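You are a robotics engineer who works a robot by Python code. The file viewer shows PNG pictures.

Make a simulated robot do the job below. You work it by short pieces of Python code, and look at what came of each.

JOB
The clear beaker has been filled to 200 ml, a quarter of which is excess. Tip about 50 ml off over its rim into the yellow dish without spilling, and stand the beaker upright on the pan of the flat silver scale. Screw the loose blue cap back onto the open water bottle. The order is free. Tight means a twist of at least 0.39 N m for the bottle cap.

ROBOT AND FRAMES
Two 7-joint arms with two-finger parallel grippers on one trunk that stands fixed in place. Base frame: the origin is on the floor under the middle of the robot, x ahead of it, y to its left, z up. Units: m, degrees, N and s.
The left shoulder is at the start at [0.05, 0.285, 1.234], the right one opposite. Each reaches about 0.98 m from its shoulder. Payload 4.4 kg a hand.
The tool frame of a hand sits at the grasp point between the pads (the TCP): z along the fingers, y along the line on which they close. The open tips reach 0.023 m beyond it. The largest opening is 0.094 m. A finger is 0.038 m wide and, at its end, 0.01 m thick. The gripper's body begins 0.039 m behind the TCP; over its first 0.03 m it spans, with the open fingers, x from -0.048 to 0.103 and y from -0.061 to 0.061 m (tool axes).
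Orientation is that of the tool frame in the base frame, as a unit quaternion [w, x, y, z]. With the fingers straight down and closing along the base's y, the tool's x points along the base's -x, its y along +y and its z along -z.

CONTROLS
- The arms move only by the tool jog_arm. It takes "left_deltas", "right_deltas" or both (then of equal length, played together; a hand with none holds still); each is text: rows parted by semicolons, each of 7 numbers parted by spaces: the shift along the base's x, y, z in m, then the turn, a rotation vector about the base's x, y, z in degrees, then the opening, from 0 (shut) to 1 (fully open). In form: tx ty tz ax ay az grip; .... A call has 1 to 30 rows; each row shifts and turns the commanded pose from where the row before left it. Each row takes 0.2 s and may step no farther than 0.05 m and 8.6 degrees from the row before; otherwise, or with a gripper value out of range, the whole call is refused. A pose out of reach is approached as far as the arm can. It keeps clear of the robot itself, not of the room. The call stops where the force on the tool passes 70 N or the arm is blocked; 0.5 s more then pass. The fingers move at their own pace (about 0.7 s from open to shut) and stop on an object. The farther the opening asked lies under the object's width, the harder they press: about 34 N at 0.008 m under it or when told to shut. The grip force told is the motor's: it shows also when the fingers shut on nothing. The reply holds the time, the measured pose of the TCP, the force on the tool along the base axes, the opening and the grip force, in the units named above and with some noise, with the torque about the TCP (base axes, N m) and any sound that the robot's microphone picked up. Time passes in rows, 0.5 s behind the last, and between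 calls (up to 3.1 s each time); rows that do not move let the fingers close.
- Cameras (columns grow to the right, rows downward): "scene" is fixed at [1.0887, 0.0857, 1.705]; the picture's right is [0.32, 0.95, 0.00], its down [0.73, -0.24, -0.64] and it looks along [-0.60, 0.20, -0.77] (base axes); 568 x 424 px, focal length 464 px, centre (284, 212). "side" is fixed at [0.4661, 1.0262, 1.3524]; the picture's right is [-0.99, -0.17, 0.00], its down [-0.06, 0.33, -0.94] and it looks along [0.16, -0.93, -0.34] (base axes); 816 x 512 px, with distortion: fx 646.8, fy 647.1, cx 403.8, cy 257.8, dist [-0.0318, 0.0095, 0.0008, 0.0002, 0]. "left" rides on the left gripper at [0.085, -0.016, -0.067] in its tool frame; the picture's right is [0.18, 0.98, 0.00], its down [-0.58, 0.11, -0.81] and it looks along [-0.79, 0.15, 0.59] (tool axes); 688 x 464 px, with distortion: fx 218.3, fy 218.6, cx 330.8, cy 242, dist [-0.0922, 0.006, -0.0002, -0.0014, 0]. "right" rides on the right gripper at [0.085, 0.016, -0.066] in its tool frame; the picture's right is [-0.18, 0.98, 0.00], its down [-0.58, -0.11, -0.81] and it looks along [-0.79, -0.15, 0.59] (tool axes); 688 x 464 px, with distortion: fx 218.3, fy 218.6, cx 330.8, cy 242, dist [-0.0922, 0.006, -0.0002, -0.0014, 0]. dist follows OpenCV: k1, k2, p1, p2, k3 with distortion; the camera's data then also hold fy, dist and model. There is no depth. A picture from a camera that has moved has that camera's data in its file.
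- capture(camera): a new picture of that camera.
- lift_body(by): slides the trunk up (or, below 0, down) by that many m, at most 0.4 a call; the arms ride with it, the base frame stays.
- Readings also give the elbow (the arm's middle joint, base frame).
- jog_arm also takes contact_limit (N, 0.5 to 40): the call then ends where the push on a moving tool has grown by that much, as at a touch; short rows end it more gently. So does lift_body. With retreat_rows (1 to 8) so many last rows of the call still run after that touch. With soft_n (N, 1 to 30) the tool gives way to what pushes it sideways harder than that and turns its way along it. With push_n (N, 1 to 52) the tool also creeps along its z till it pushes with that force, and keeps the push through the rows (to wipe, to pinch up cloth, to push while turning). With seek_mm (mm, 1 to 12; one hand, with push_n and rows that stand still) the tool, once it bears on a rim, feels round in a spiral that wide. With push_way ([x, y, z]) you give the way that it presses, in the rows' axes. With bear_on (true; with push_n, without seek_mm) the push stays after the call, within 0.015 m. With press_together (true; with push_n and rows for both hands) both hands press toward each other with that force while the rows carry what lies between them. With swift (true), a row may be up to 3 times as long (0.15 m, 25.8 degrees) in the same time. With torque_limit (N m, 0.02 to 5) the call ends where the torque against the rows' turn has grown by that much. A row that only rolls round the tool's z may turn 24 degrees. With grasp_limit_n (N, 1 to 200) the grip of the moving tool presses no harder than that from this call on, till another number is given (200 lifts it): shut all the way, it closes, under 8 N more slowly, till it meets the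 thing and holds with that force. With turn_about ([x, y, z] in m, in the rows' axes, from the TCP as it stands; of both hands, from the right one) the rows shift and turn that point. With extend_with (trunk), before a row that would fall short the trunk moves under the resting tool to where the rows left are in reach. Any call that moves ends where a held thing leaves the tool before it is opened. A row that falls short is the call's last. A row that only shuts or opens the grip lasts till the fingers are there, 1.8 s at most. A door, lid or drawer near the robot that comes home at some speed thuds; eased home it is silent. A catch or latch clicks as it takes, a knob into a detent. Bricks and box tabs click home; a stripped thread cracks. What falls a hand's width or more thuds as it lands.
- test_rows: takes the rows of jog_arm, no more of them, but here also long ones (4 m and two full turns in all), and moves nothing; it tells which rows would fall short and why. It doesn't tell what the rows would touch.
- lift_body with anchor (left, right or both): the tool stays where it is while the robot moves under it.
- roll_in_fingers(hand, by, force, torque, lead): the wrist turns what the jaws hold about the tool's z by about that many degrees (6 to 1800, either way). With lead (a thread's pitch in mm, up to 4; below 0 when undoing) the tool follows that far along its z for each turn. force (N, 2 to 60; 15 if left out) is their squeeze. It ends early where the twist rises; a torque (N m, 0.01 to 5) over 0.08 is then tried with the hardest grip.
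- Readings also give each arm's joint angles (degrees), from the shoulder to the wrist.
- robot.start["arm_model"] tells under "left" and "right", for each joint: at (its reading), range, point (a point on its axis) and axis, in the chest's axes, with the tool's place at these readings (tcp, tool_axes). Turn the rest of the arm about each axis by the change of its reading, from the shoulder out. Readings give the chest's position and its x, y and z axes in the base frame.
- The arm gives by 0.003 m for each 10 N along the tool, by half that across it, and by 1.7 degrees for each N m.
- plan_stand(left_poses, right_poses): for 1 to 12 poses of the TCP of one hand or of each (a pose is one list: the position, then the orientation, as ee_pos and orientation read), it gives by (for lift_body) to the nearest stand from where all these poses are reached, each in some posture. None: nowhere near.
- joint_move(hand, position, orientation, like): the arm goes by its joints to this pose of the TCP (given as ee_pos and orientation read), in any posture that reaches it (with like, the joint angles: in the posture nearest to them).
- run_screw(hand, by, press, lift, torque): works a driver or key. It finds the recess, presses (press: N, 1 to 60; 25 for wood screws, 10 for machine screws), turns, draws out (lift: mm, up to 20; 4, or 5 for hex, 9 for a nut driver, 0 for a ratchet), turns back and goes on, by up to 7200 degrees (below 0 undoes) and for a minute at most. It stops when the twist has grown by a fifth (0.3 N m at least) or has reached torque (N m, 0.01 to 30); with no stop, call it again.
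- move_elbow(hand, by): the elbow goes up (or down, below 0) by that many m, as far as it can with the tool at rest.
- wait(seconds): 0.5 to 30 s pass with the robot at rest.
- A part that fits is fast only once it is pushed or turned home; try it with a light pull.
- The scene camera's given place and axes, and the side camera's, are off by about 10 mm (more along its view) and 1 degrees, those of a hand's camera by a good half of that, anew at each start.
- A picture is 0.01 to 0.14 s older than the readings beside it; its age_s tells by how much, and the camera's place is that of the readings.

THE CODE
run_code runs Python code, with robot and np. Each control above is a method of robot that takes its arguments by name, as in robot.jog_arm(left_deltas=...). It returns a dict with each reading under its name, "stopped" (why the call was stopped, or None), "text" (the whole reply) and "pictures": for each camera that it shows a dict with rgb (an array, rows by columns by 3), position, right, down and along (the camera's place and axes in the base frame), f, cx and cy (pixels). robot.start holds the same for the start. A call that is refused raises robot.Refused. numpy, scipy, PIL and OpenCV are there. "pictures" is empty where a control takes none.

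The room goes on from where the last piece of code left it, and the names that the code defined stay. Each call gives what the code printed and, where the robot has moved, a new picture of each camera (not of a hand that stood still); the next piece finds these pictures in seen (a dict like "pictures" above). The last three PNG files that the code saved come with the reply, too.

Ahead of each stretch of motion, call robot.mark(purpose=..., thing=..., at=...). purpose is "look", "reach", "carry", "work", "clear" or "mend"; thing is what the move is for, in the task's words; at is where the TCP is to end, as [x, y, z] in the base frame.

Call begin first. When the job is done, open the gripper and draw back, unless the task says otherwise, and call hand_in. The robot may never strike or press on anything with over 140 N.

Request:
begin()

```text
The code runs in /workdir/runs/start0.
t: 0.0
left_ee_pos: [0.4164, 0.4418, 1.2669]
left_orientation: [0.0, -0.001, 1.0, 0.0]
left_contact_force: [-0.3, 0.4, -0.1]
left_wrist_torque: [0.01, -0.01, 0.01]
left_opening: 0.094
left_finger_force: 0.2
left_joint angles: [-4.0, 115.4, 20.3, 120.3, 119.6, -89.9, 35.8]
left_elbow: [0.0831, 0.662, 1.42]
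right_ee_pos: [0.5101, -0.0335, 1.2438]
right_orientation: [-0.001, 0.0, 1.0, -0.001]
right_contact_force: [0.4, 0.2, 0.2]
right_wrist_torque: [0.01, 0.02, 0.0]
right_opening: 0.0939
right_finger_force: 0.1
right_joint angles: [91.5, 18.1, -67.4, 101.0, -83.8, 112.4, -95.5]
right_elbow: [0.454, -0.3983, 1.2503]
trunk travel left (down, up): [-0.313, 0.25]
chest position: [0.0004, -0.0006, 1.2341]
chest axes: [[1.0, 0.0, 0.0], [0.0, 1.0, 0.0], [0.0, 0.0, 1.0]]
at 0 s; pictures: scene, right, left, side
```

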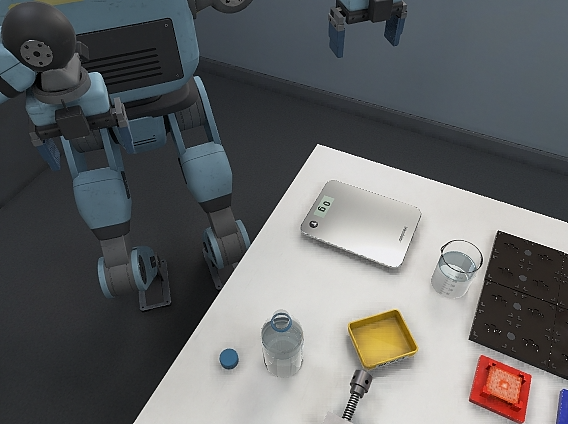

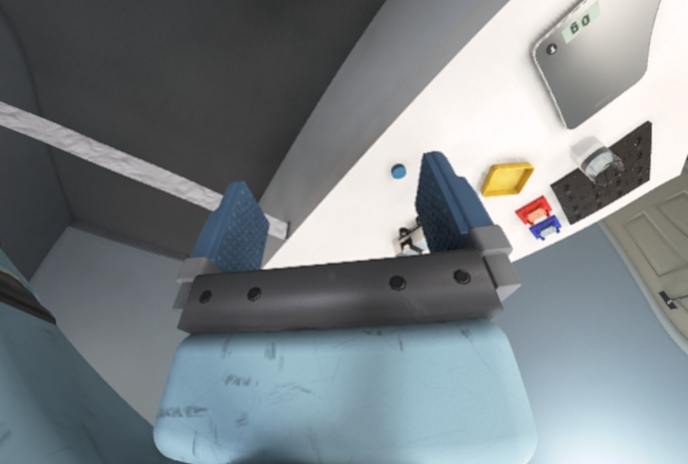

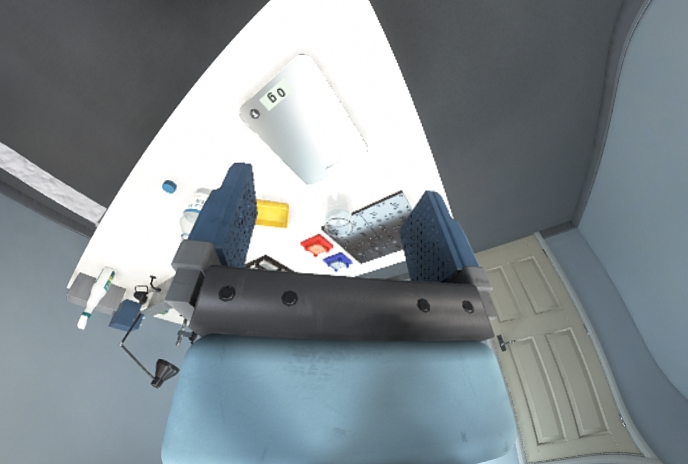

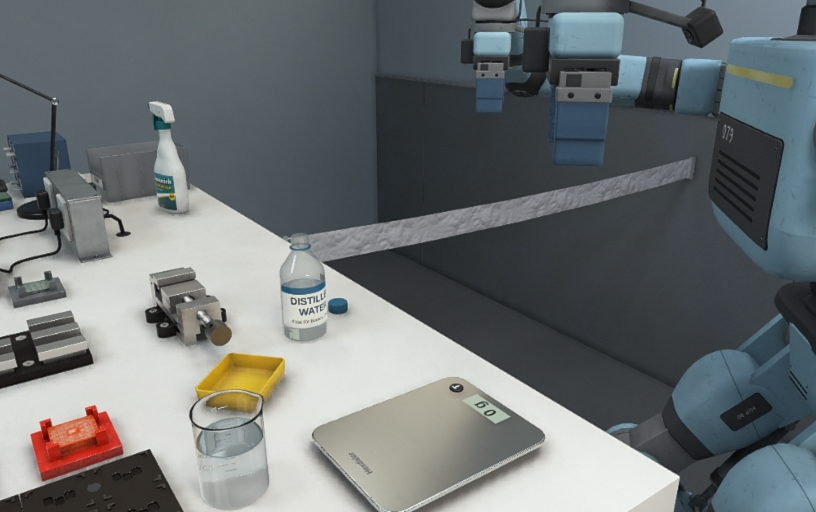

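```python
import cv2, json
from PIL import Image
S=robot.start
print(S.keys())
for k,v in S['pictures'].items():
    print(k,{a:(b if a!='rgb' else b.shape) for a,b in v.items()})
print(S['arm_model'])
def crop(p,box,s,name):
    im=Image.fromarray(p['rgb'] if isinstance(p,dict) else p).crop(box)
    im=im.resize((im.width*s,im.height*s),Image.BICUBIC); im.save(name)
P0=S['pictures']
crop(P0['scene'],(200,160,520,424),4,'a.png')
crop(P0['side'],(170,210,570,512),3,'b.png')
```

```text
dict_keys(['stopped', 'text', 't', 'left_ee_pos', 'left_orientation', 'left_contact_force', 'left_wrist_torque', 'left_opening', 'left_finger_force', 'left_joint angles', 'left_elbow', 'right_ee_pos', 'right_orientation', 'right_contact_force', 'right_wrist_torque', 'right_opening', 'right_finger_force', 'right_joint angles', 'right_elbow', 'trunk travel left (down, up)', 'chest position', 'chest axes', 'pictures', 'arm_model'])
scene {'position': array([1.0887, 0.0857, 1.705 ]), 'right': array([0.317 , 0.9484, 0.    ]), 'down': array([ 0.7323, -0.2447, -0.6355]), 'along': array([-0.6027,  0.2014, -0.7721]), 'f': 463.9, 'cx': 284.0, 'cy': 212.0, 'age_s': 0.047, 'rgb': (424, 568, 3)}
right {'position': array([ 0.4242, -0.0161,  1.3095]), 'right': array([0.1841, 0.9829, 0.001 ]), 'down': array([ 0.5806, -0.1095,  0.8068]), 'along': array([ 0.7932, -0.1479, -0.5908]), 'f': 218.3, 'cx': 330.8, 'cy': 242.0, 'fy': 218.6, 'dist': array([-0.0922,  0.006 , -0.0002, -0.0014,  0.    ]), 'model': 'radial', 'age_s': 0.044, 'rgb': (464, 688, 3)}
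left {'position': array([0.3318, 0.4251, 1.3326]), 'right': array([-1.840e-01,  9.829e-01,  6.000e-04]), 'down': array([0.5802, 0.1081, 0.8072]), 'along': array([ 0.7934,  0.1489, -0.5903]), 'f': 218.3, 'cx': 330.8, 'cy': 242.0, 'fy': 218.6, 'dist': array([-0.0922,  0.006 , -0.0002, -0.0014,  0.    ]), 'model': 'radial', 'age_s': 0.021, 'rgb': (464, 688, 3)}
side {'position': array([0.4661, 1.0262, 1.3524]), 'right': array([-0.9861, -0.1662,  0.    ]), 'down': array([-0.0559,  0.3319, -0.9417]), 'along': array([ 0.1565, -0.9286, -0.3365]), 'f': 646.8, 'cx': 403.8, 'cy': 257.8, 'fy': 647.1, 'dist': array([-0.0318,  0.0095,  0.0008,  0.0002,  0.    ]), 'model': 'radial', 'age_s': 0.031, 'rgb': (512, 816, 3)}
{'left': {'at': [-3.96, 115.42, 20.3, 120.28, 119.63, -89.9, 35.79], 'range': [[-66.0, 170.0], [-23.0, 147.0], [-147.0, 147.0], [2.0, 144.0], [-164.0, 164.0], [-115.0, 115.0], [-172.0, 172.0]], 'point': [[0.05, 0.2094, 0.0], [0.05, 0.285, 0.0], [0.0537, 0.3988, 0.054], [0.0816, 0.6614, 0.1848], [0.1957, 0.6007, 0.1945], [0.4165, 0.4419, 0.1939], [0.4165, 0.4419, 0.1389]], 'axis': [[0.0, -1.0, 0.0], [0.9976, 0.0, -0.0691], [-0.0296, -0.9032, -0.4282], [0.2876, 0.4026, -0.8691], [-0.8118, 0.5839, 0.0019], [-0.5839, -0.8118, -0.0003], [-0.0001, -0.0004, 1.0]], 'slides': [False, False, False, False, False, False, False], 'tcp': [0.4165, 0.4419, 0.0319], 'tool_axes': [[-1.0, -0.001, -0.0001], [-0.001, 1.0, 0.0004], [0.0001, 0.0004, -1.0]]}, 'right': {'at': [91.52, 18.1, -67.35, 101.03, -83.8, 112.36, -95.55], 'range': [[-66.0, 170.0], [-23.0, 147.0], [-147.0, 147.0], [2.0, 144.0], [-164.0, 164.0], [-115.0, 115.0], [-172.0, 172.0]], 'point': [[0.05, -0.2094, 0.0], [0.05, -0.285, 0.0], [0.1697, -0.3241, 0.0032], [0.4546, -0.3979, 0.0184], [0.4858, -0.2828, 0.0691], [0.5101, -0.0325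, 0.1726], [0.5101, -0.0325, 0.1176]], 'axis': [[0.0, -1.0, 0.0], [0.0265, 0.0, -0.9996], [0.9502, -0.3106, 0.0252], [-0.144, -0.366, 0.9194], [0.0895, 0.9205, 0.3805], [-0.9953, 0.0967, 0.0001], [-0.0001, 0.0, -1.0]], 'slides': [False, False, False, False, False, False, False], 'tcp': [0.5101, -0.0325, 0.0106], 'tool_axes': [[-1.0, 0.0, 0.0001], [0.0, 1.0, 0.0], [-0.0001, 0.0, -1.0]]}}
at 0 s; pictures: a.png, b.png
```

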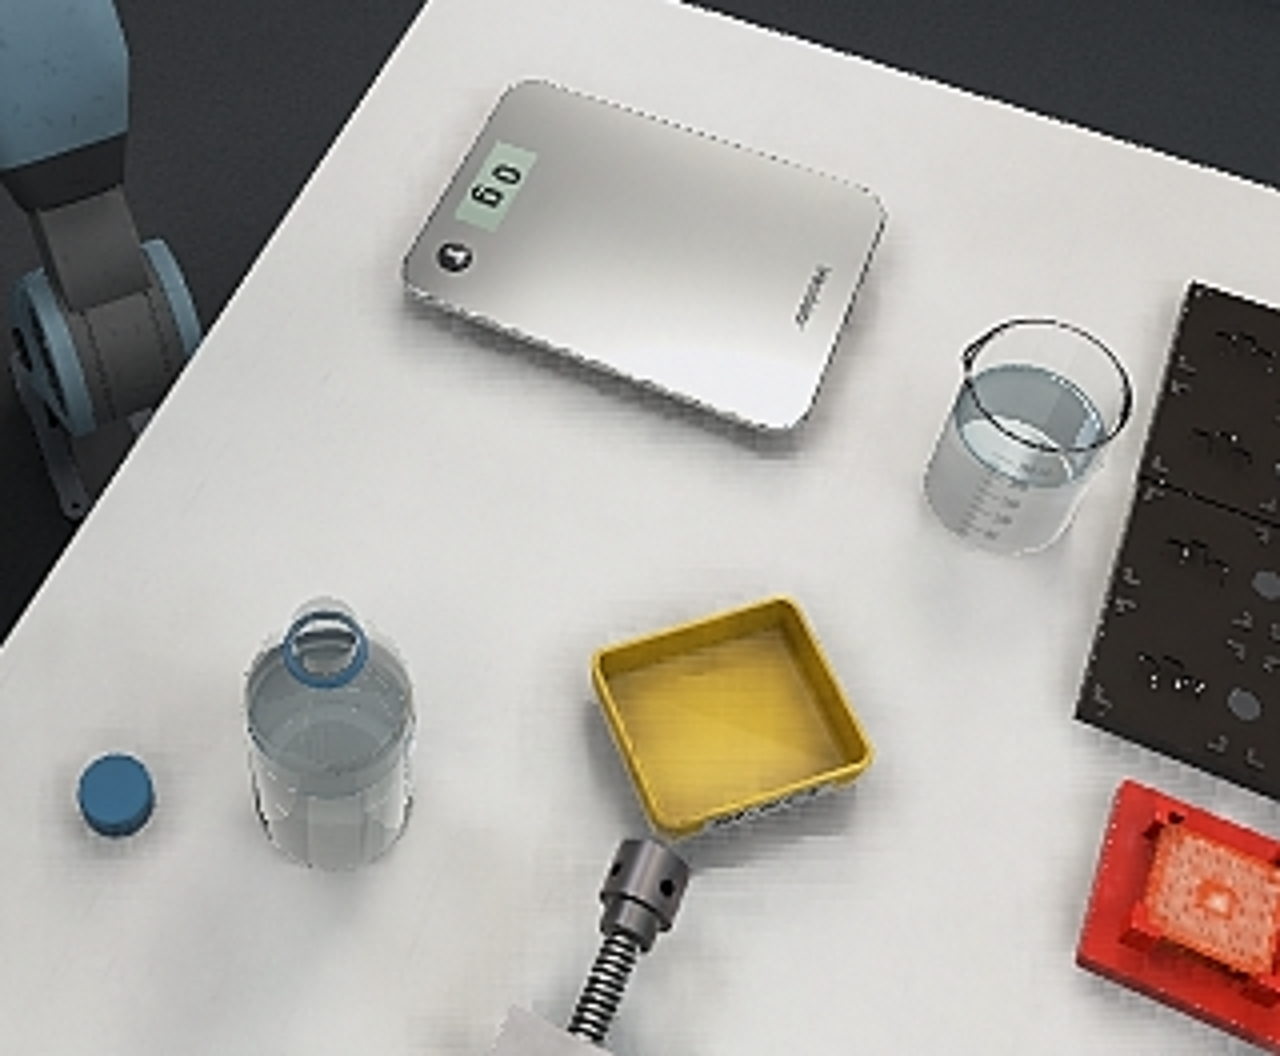

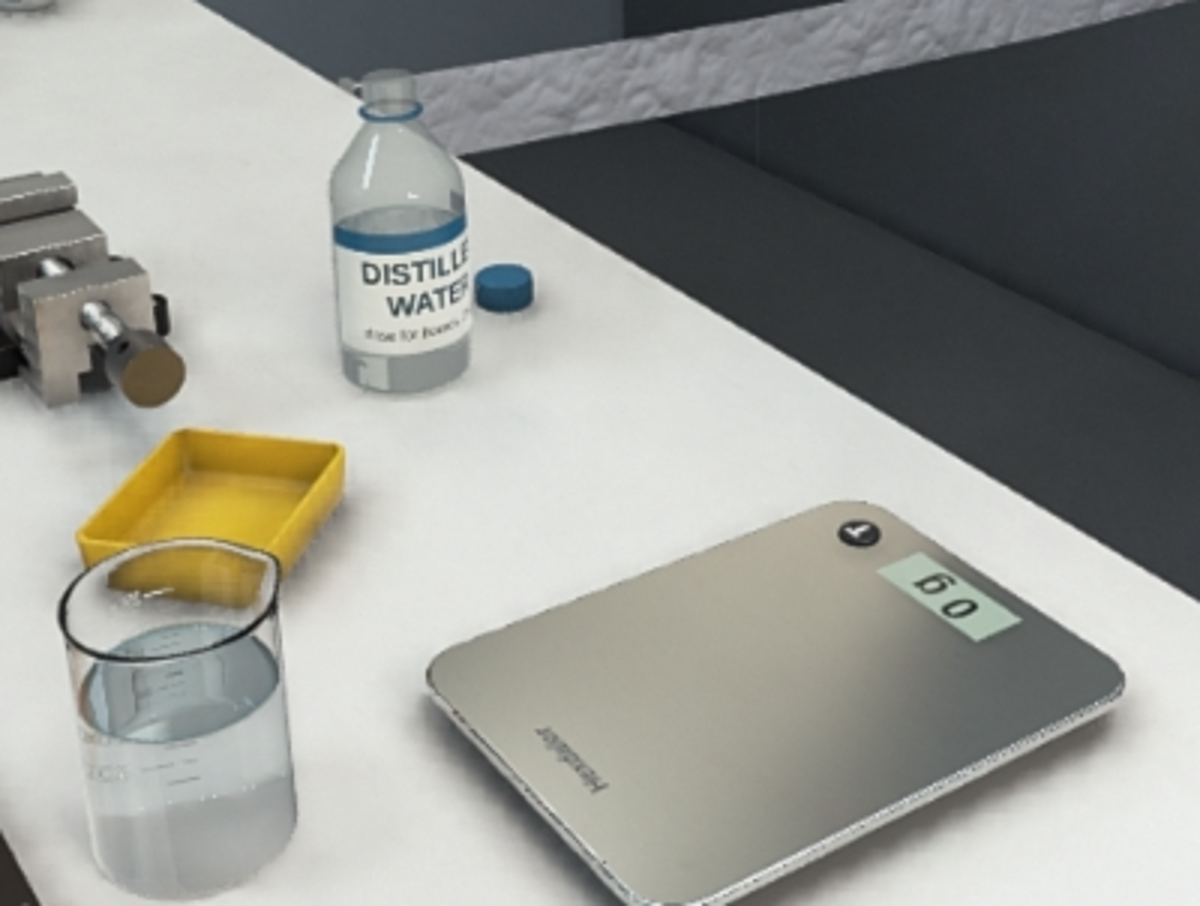

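```python
from scipy.spatial.transform import Rotation as Rot
from scipy.optimize import least_squares
np.set_printoptions(precision=4,suppress=True,linewidth=160)
def Kof(p): return np.array([[p['f'],0,p['cx']],[0,p.get('fy',p['f']),p['cy']],[0,0,1.]])
def Rof(p): 
    M=np.array([p['right'],p['down'],p['along']]).T
    u,s,vt=np.linalg.svd(M); return u@vt
def Dof(p): return np.array(p.get('dist',np.zeros(5)),float)
def ray(p,uv):
    x=cv2.undistortPointsIter(np.array([[uv]],float),Kof(p),Dof(p),None,None,(3,100,1e-9))[0,0]
    d=Rof(p)@np.array([x[0],x[1],1]); return np.array(p['position']),d/np.linalg.norm(d)
def proj(p,X):
    X=np.atleast_2d(np.array(X,float)); c=(X-p['position'])@Rof(p)
    return cv2.projectPoints(c,np.zeros(3),np.zeros(3),Kof(p),Dof(p))[0][:,0]
def onz(p,uv,z):
    o,d=ray(p,uv); return o+d*(z-o[2])/d[2]
def tri(obs):
    A=np.zeros((3,3));b=np.zeros(3);rs=[]
    for p,uv in obs:
        o,d=ray(p,uv);M=np.eye(3)-np.outer(d,d);A+=M;b+=M@o;rs.append((o,M))
    X=np.linalg.solve(A,b); return X,[round(float(np.linalg.norm(M@(X-o))),4) for o,M in rs]
def cap(c,n=1):
    ps=[robot.capture(camera=c)['pictures'][c] for i in range(n)]
    p=dict(ps[-1]); p['rgb']=np.mean([q['rgb'] for q in ps],0).round().astype(np.uint8)
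    for k in ['position','right','down','along']: p[k]=np.mean([q[k] for q in ps],0)
    return p
A0={c:cap(c,4) for c in ['scene','side','left','right']}
sc=lambda x,y:(200+x/4-.5,160+y/4-.5)
sd=lambda x,y:(170+x/3-.5,210+y/3-.5)
pts={'cap':(sc(116,789),sd(504,275)),'tare':(sc(454,257),sd(859,533)),'ring':(sc(326,649),sd(390,110)),
'dishA':(sc(591,657),sd(344,446)),'dishB':(sc(668,840),sd(180,430)),'dishC':(sc(875,765),sd(77,537)),'rim':(sc(1048,385),sd(170,600)),'0':(sc(507,175),sd(960,609))}
for k,(a,b) in pts.items(): print(k,tri([(A0['scene'],a),(A0['side'],b)]))
crop(A0['left'],(140,30,440,290),4,'a.png')
crop(A0['right'],(370,0,688,270),4,'b.png')
```

```text
cap (array([0.7452, 0.0901, 0.9251]), [0.0124, 0.0124])
tare (array([0.5253, 0.3338, 0.9316]), [0.0084, 0.0084])
ring (array([0.7717, 0.1796, 1.0494]), [0.0103, 0.0103])
dishA (array([0.7593, 0.3069, 0.9363]), [0.0117, 0.0117])
dishB (array([0.8427, 0.3025, 0.9344]), [0.0154, 0.0154])
dishC (array([0.8433, 0.3996, 0.9376]), [0.0145, 0.0145])
rim (array([0.7323, 0.5349, 1.0066]), [0.0114, 0.0114])
0 (array([0.4814, 0.3822, 0.9314]), [0.0078, 0.0078])
at 0 s; pictures: a.png, b.png
```

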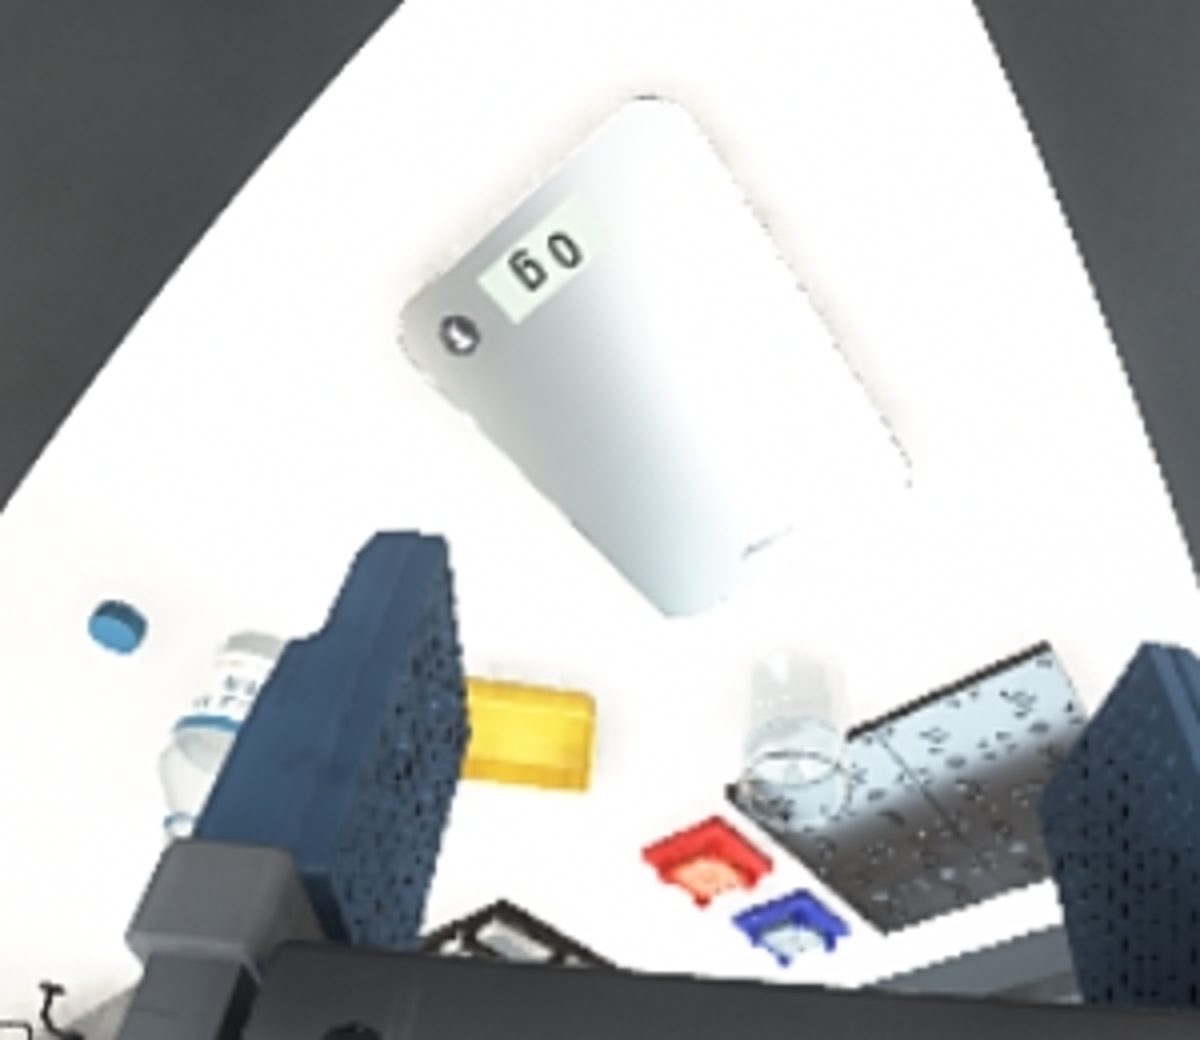

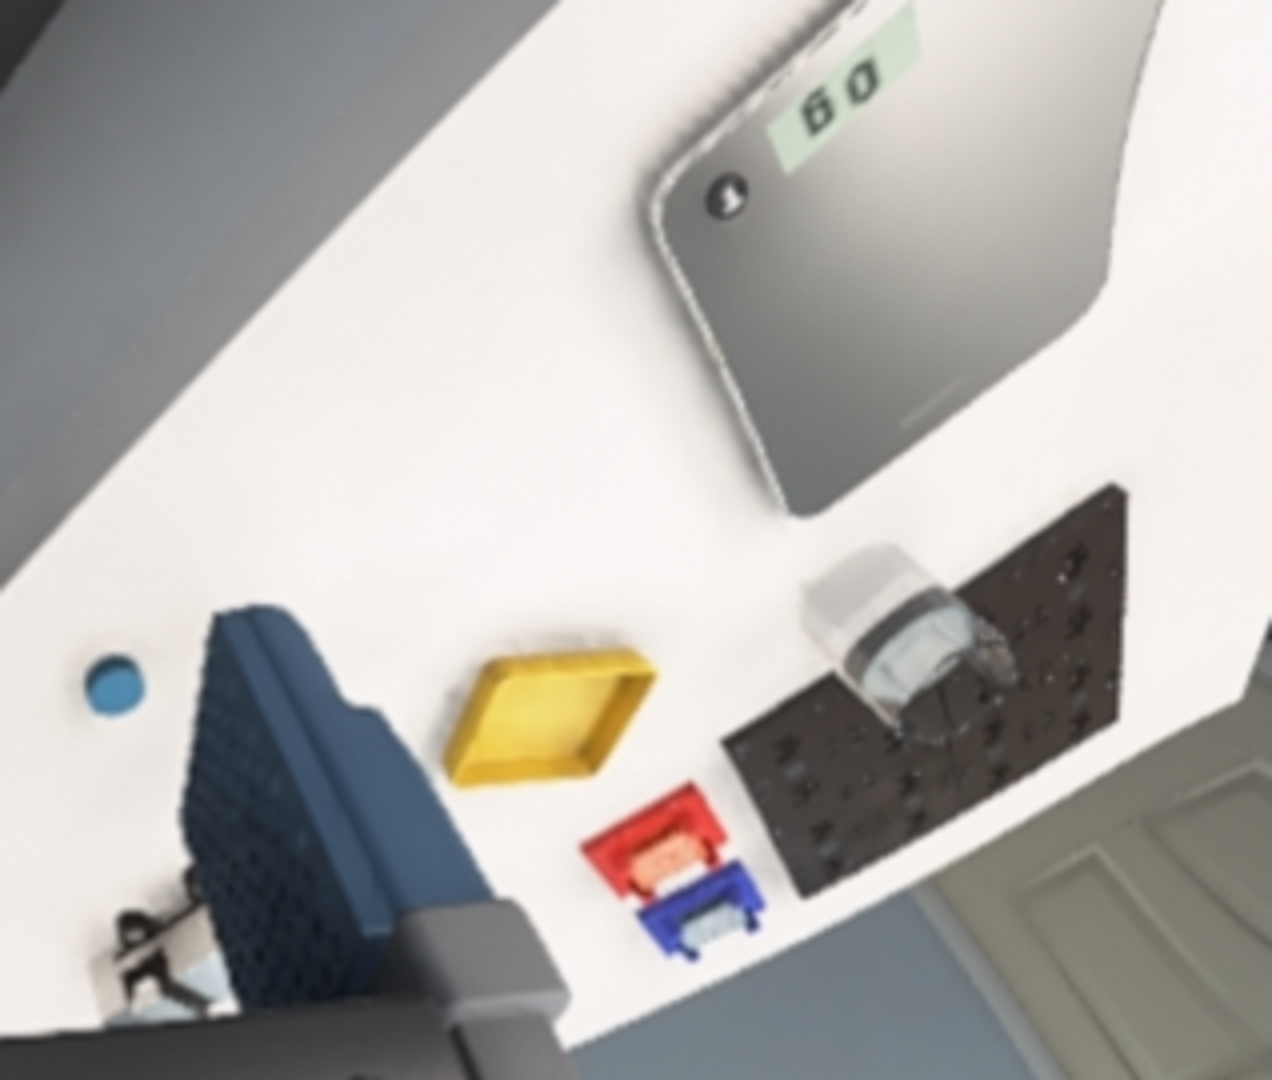

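```python
from PIL import ImageDraw
def q2R(q): return Rot.from_quat([q[1],q[2],q[3],q[0]])
def R2q(R): 
    q=R.as_quat(); return [float(q[3]),float(q[0]),float(q[1]),float(q[2])]
def view(p,box,s,name=None,pts=None,lines=None,gain=None):
    a=p['rgb']
    if gain: a=np.clip((a.astype(float)-gain[0])*255/(gain[1]-gain[0]),0,255).astype(np.uint8)
    im=Image.fromarray(a).crop(box); im=im.resize((im.width*s,im.height*s),Image.BICUBIC)
    d=ImageDraw.Draw(im)
    f=lambda u:((u[0]+.5-box[0])*s,(u[1]+.5-box[1])*s)
    if pts is not None:
        for u in proj(p,pts):
            x,y=f(u); d.ellipse([x-2,y-2,x+2,y+2],fill=(255,0,0))
    if lines:
        for L in lines: d.line([f(u) for u in proj(p,L)],fill=(255,0,255),width=1)
    if name: im.save(name)
    return im
def tile(ims,name):
    W=sum(i.width for i in ims);H=max(i.height for i in ims);o=Image.new('RGB',(W,H));x=0
    for i in ims:o.paste(i,(x,0));x+=i.width
    o.save(name)
def tips(r,h):
    R=q2R(r[h+'_orientation']);w=r[h+'_opening']/2
    return np.array(r[h+'_ee_pos'])+R.apply([[x,s*y,.023] for x in(-.019,.019) for s in(-1,1) for y in(w,w+.01)])
T=np.vstack([tips(S,'left'),tips(S,'right')])
tile([view(A0['scene'],(20,80,150,190),6,pts=T),view(A0['scene'],(310,0,420,80),6,pts=T)],'a.png')
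view(A0['side'],(450,30,640,180),7,'b.png',pts=T)
tile([view(A0['left'],(160,140,500,350),2,pts=tips(S,'left')),view(A0['right'],(160,140,530,350),2,pts=tips(S,'right'))],'c.png')
```

```text
at 0 s; pictures: a.png, b.png, c.png
```

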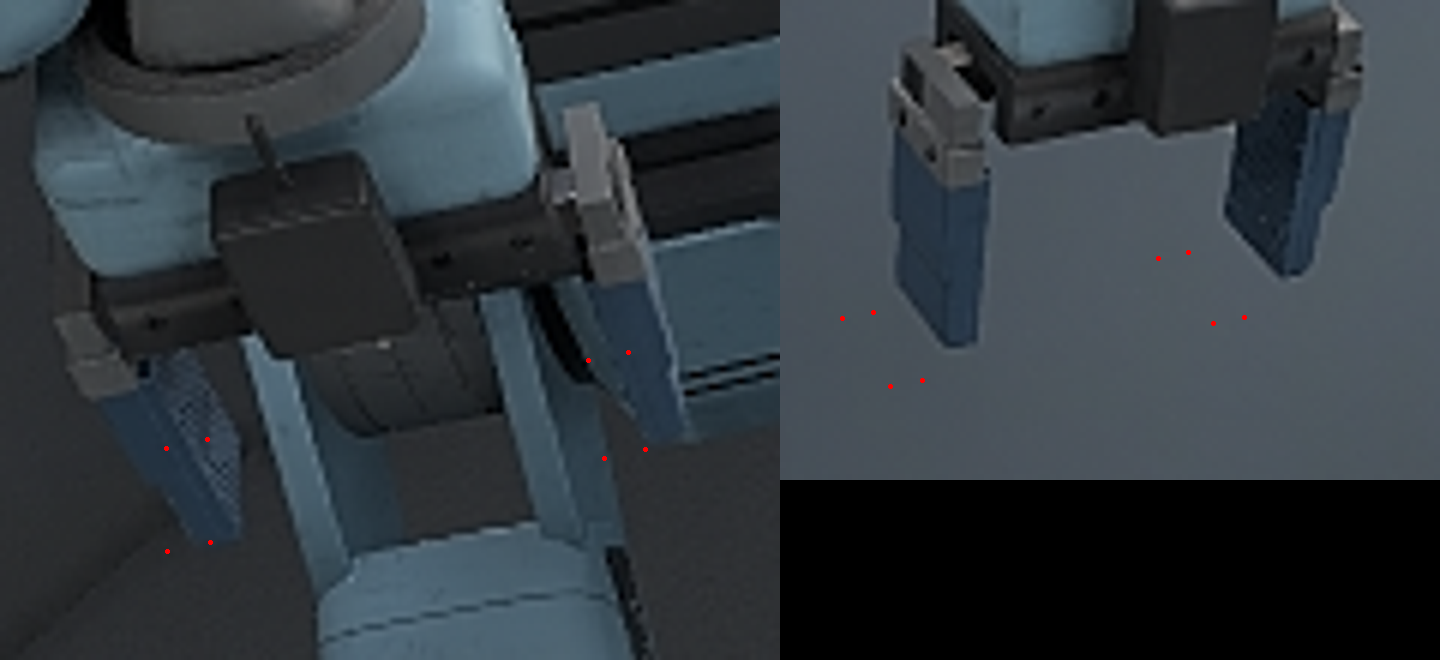

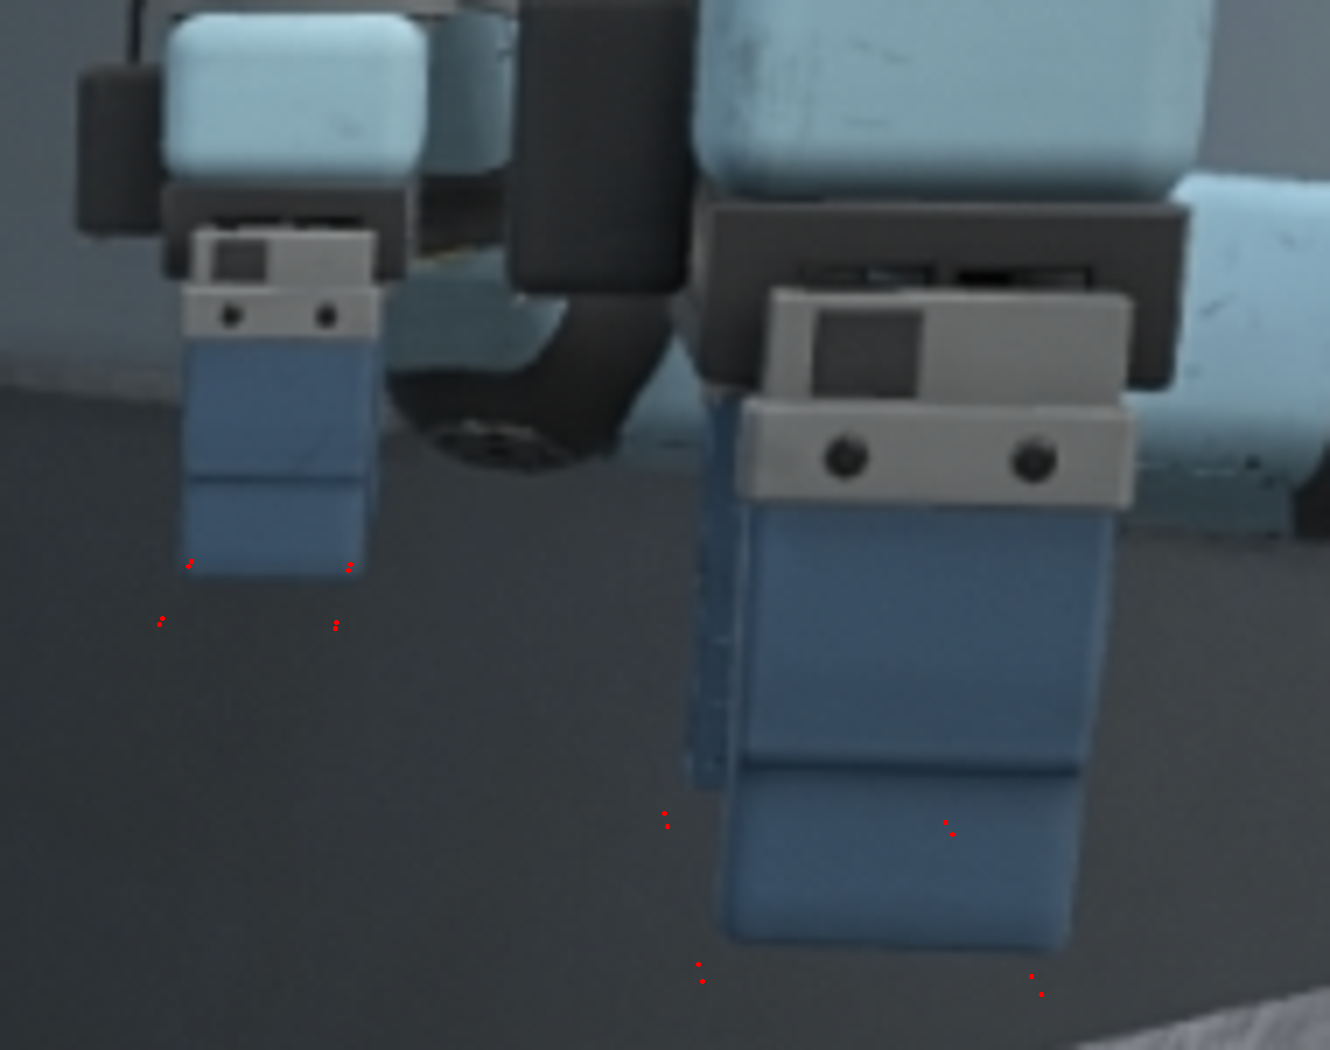

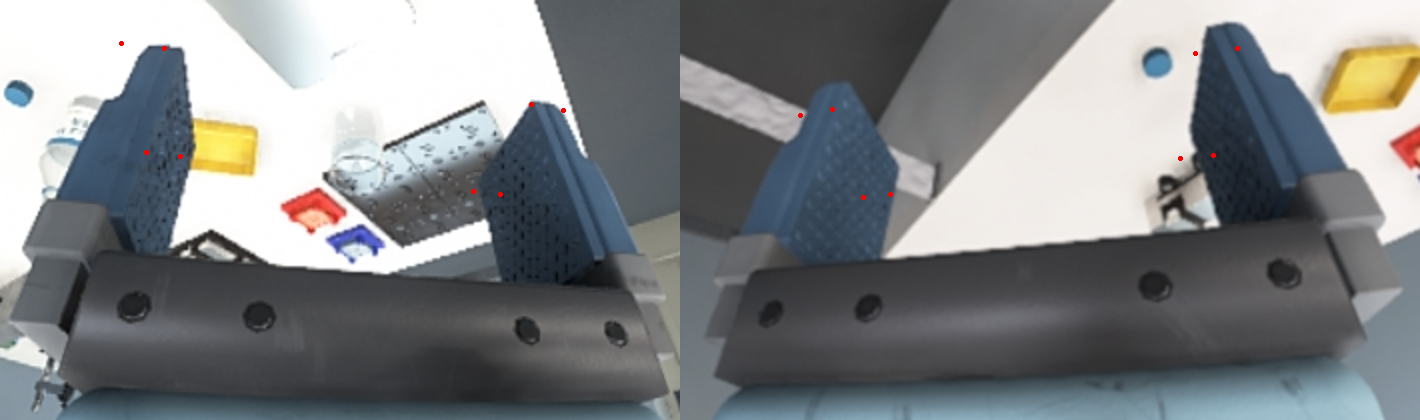

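```python
view(A0['left'],(190,150,490,330),5,'a.png',gain=(0,180))
view(A0['right'],(190,140,490,320),5,'b.png',gain=(0,180))
view(A0['scene'],(420,215,568,424),6,'c.png')
```

```text
at 0 s; pictures: a.png, b.png, c.png
```

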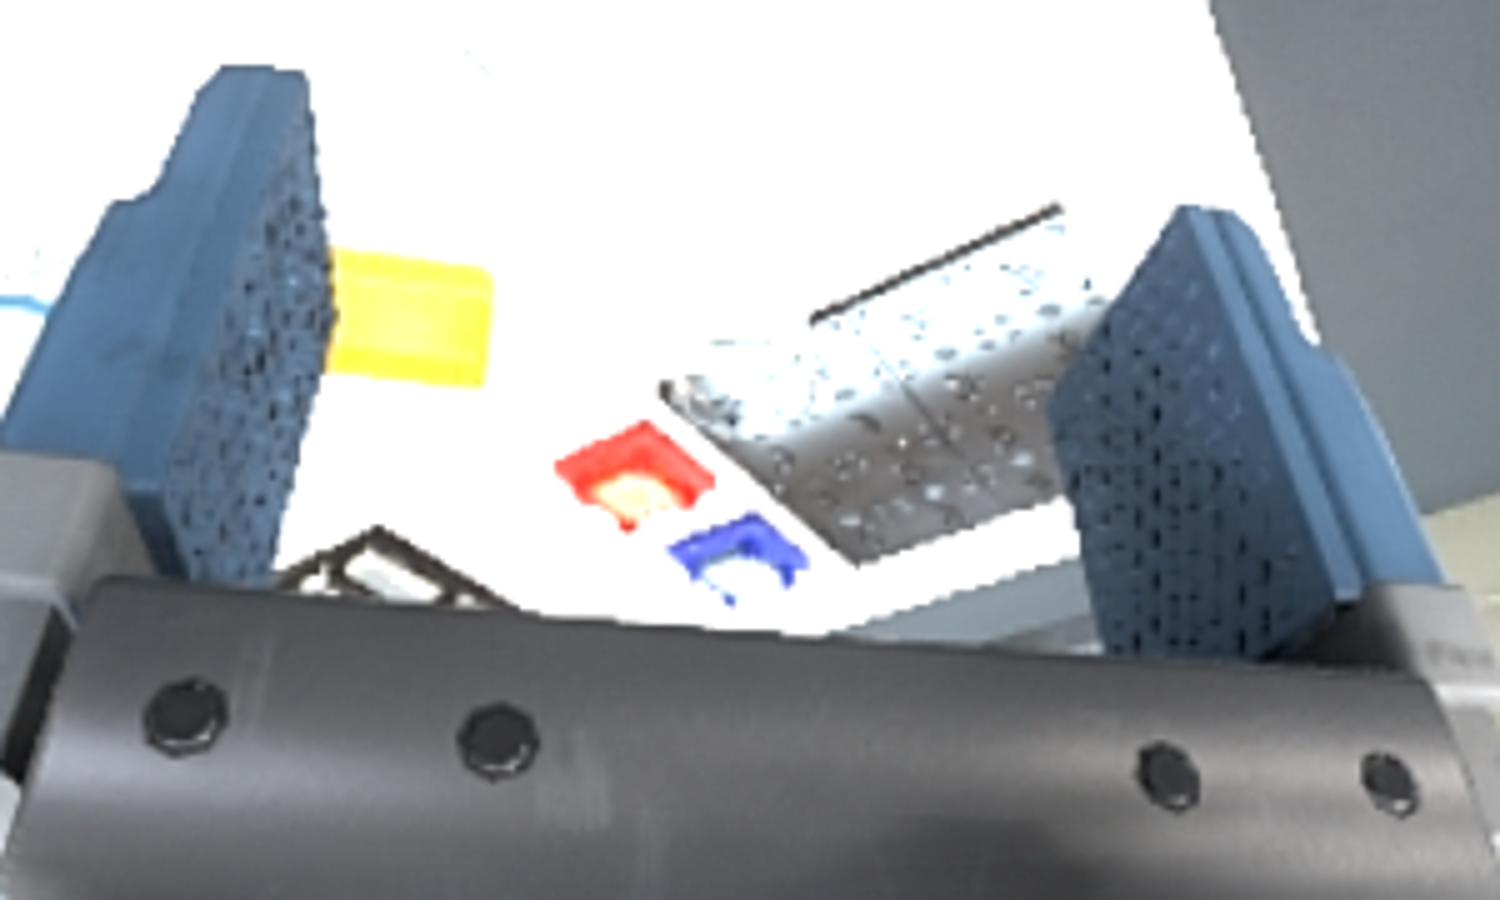

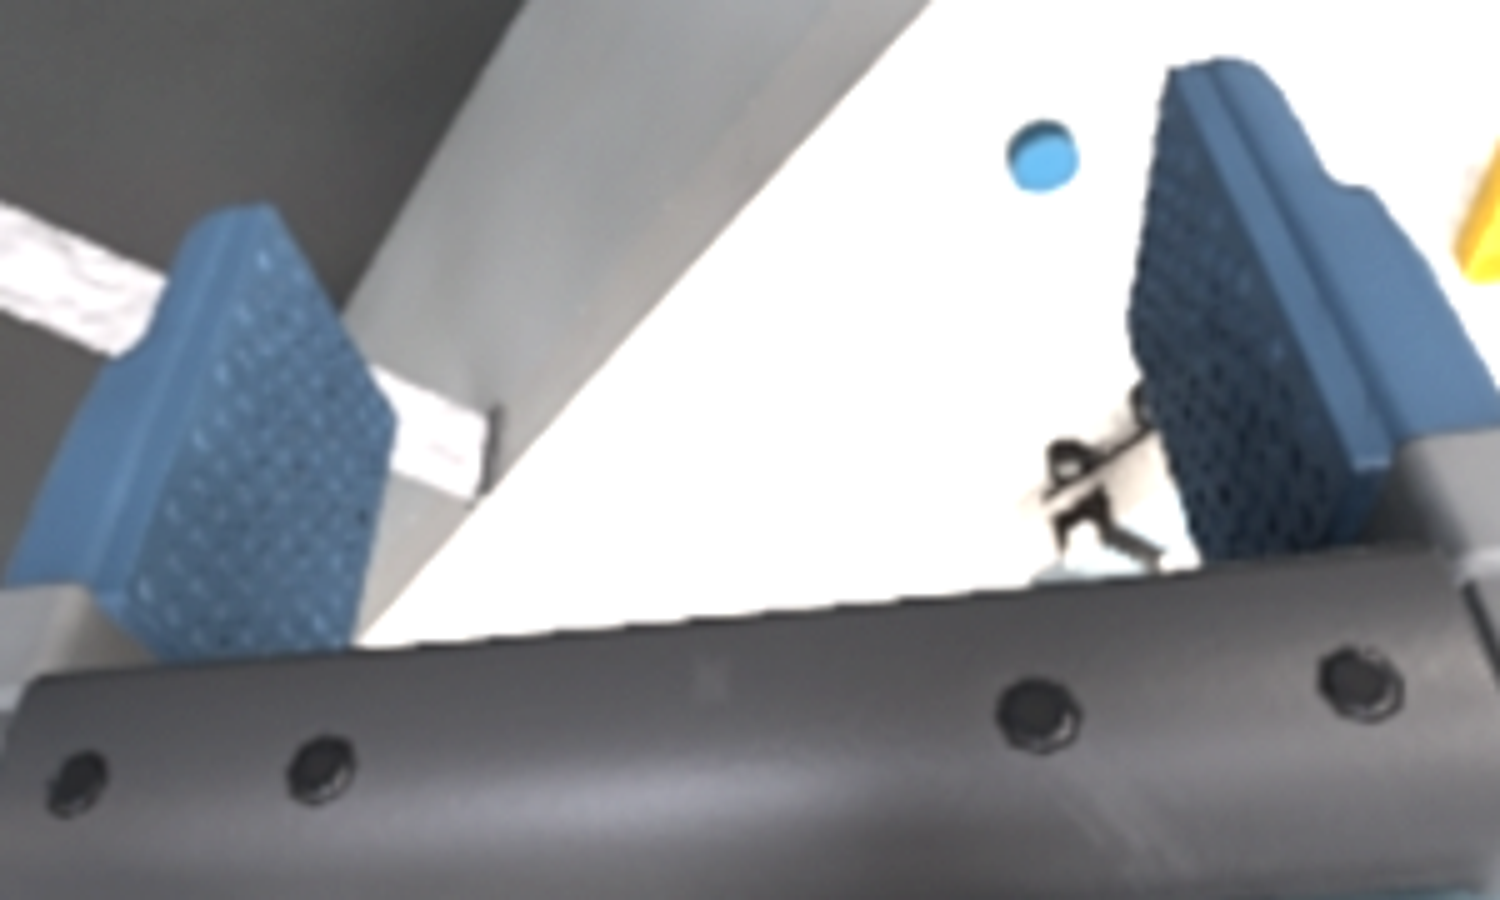

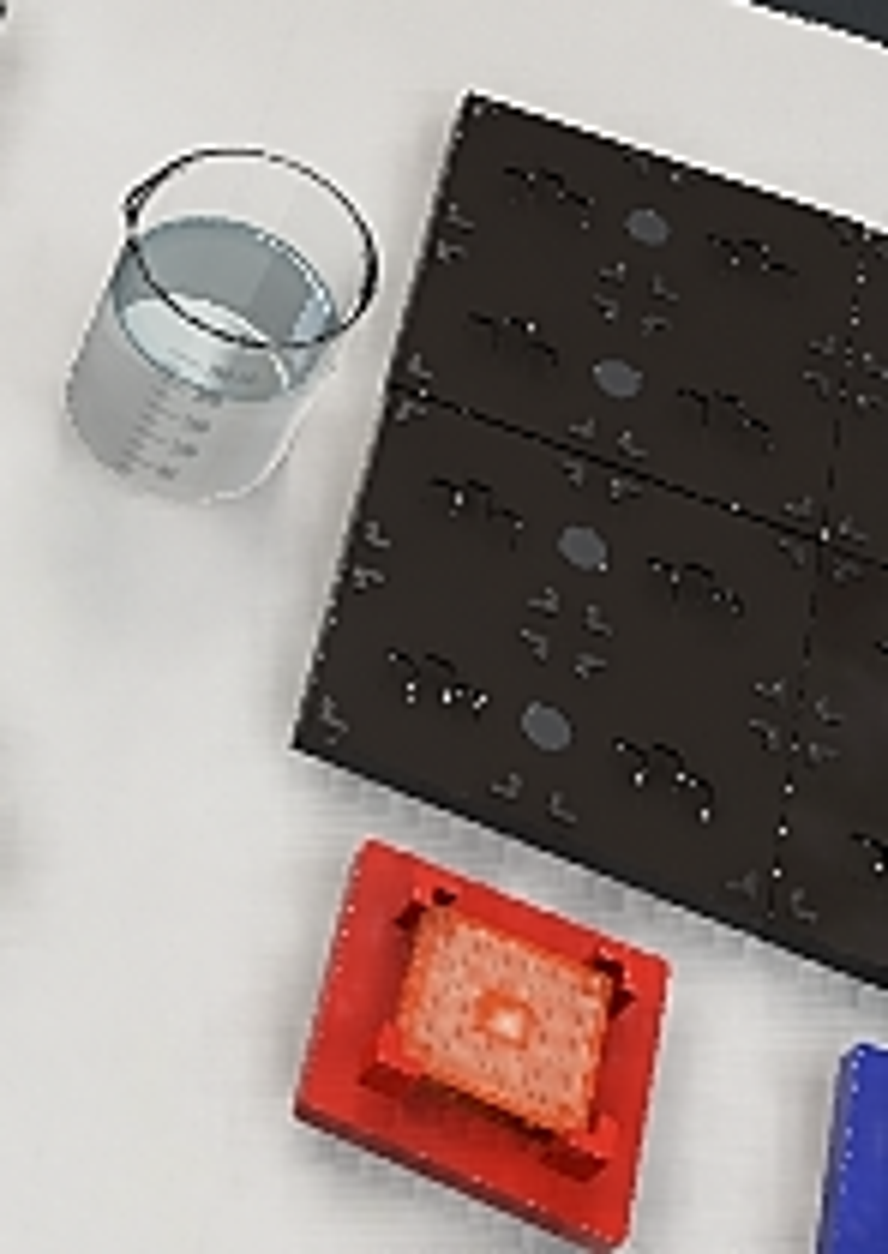

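```python
view(A0['side'],(10,340,310,512),5,'a.png')
view(A0['side'],(255,220,365,350),8,'b.png')
view(A0['scene'],(210,295,430,390),7,'c.png')
```

```text
at 0 s; pictures: a.png, b.png, c.png
```

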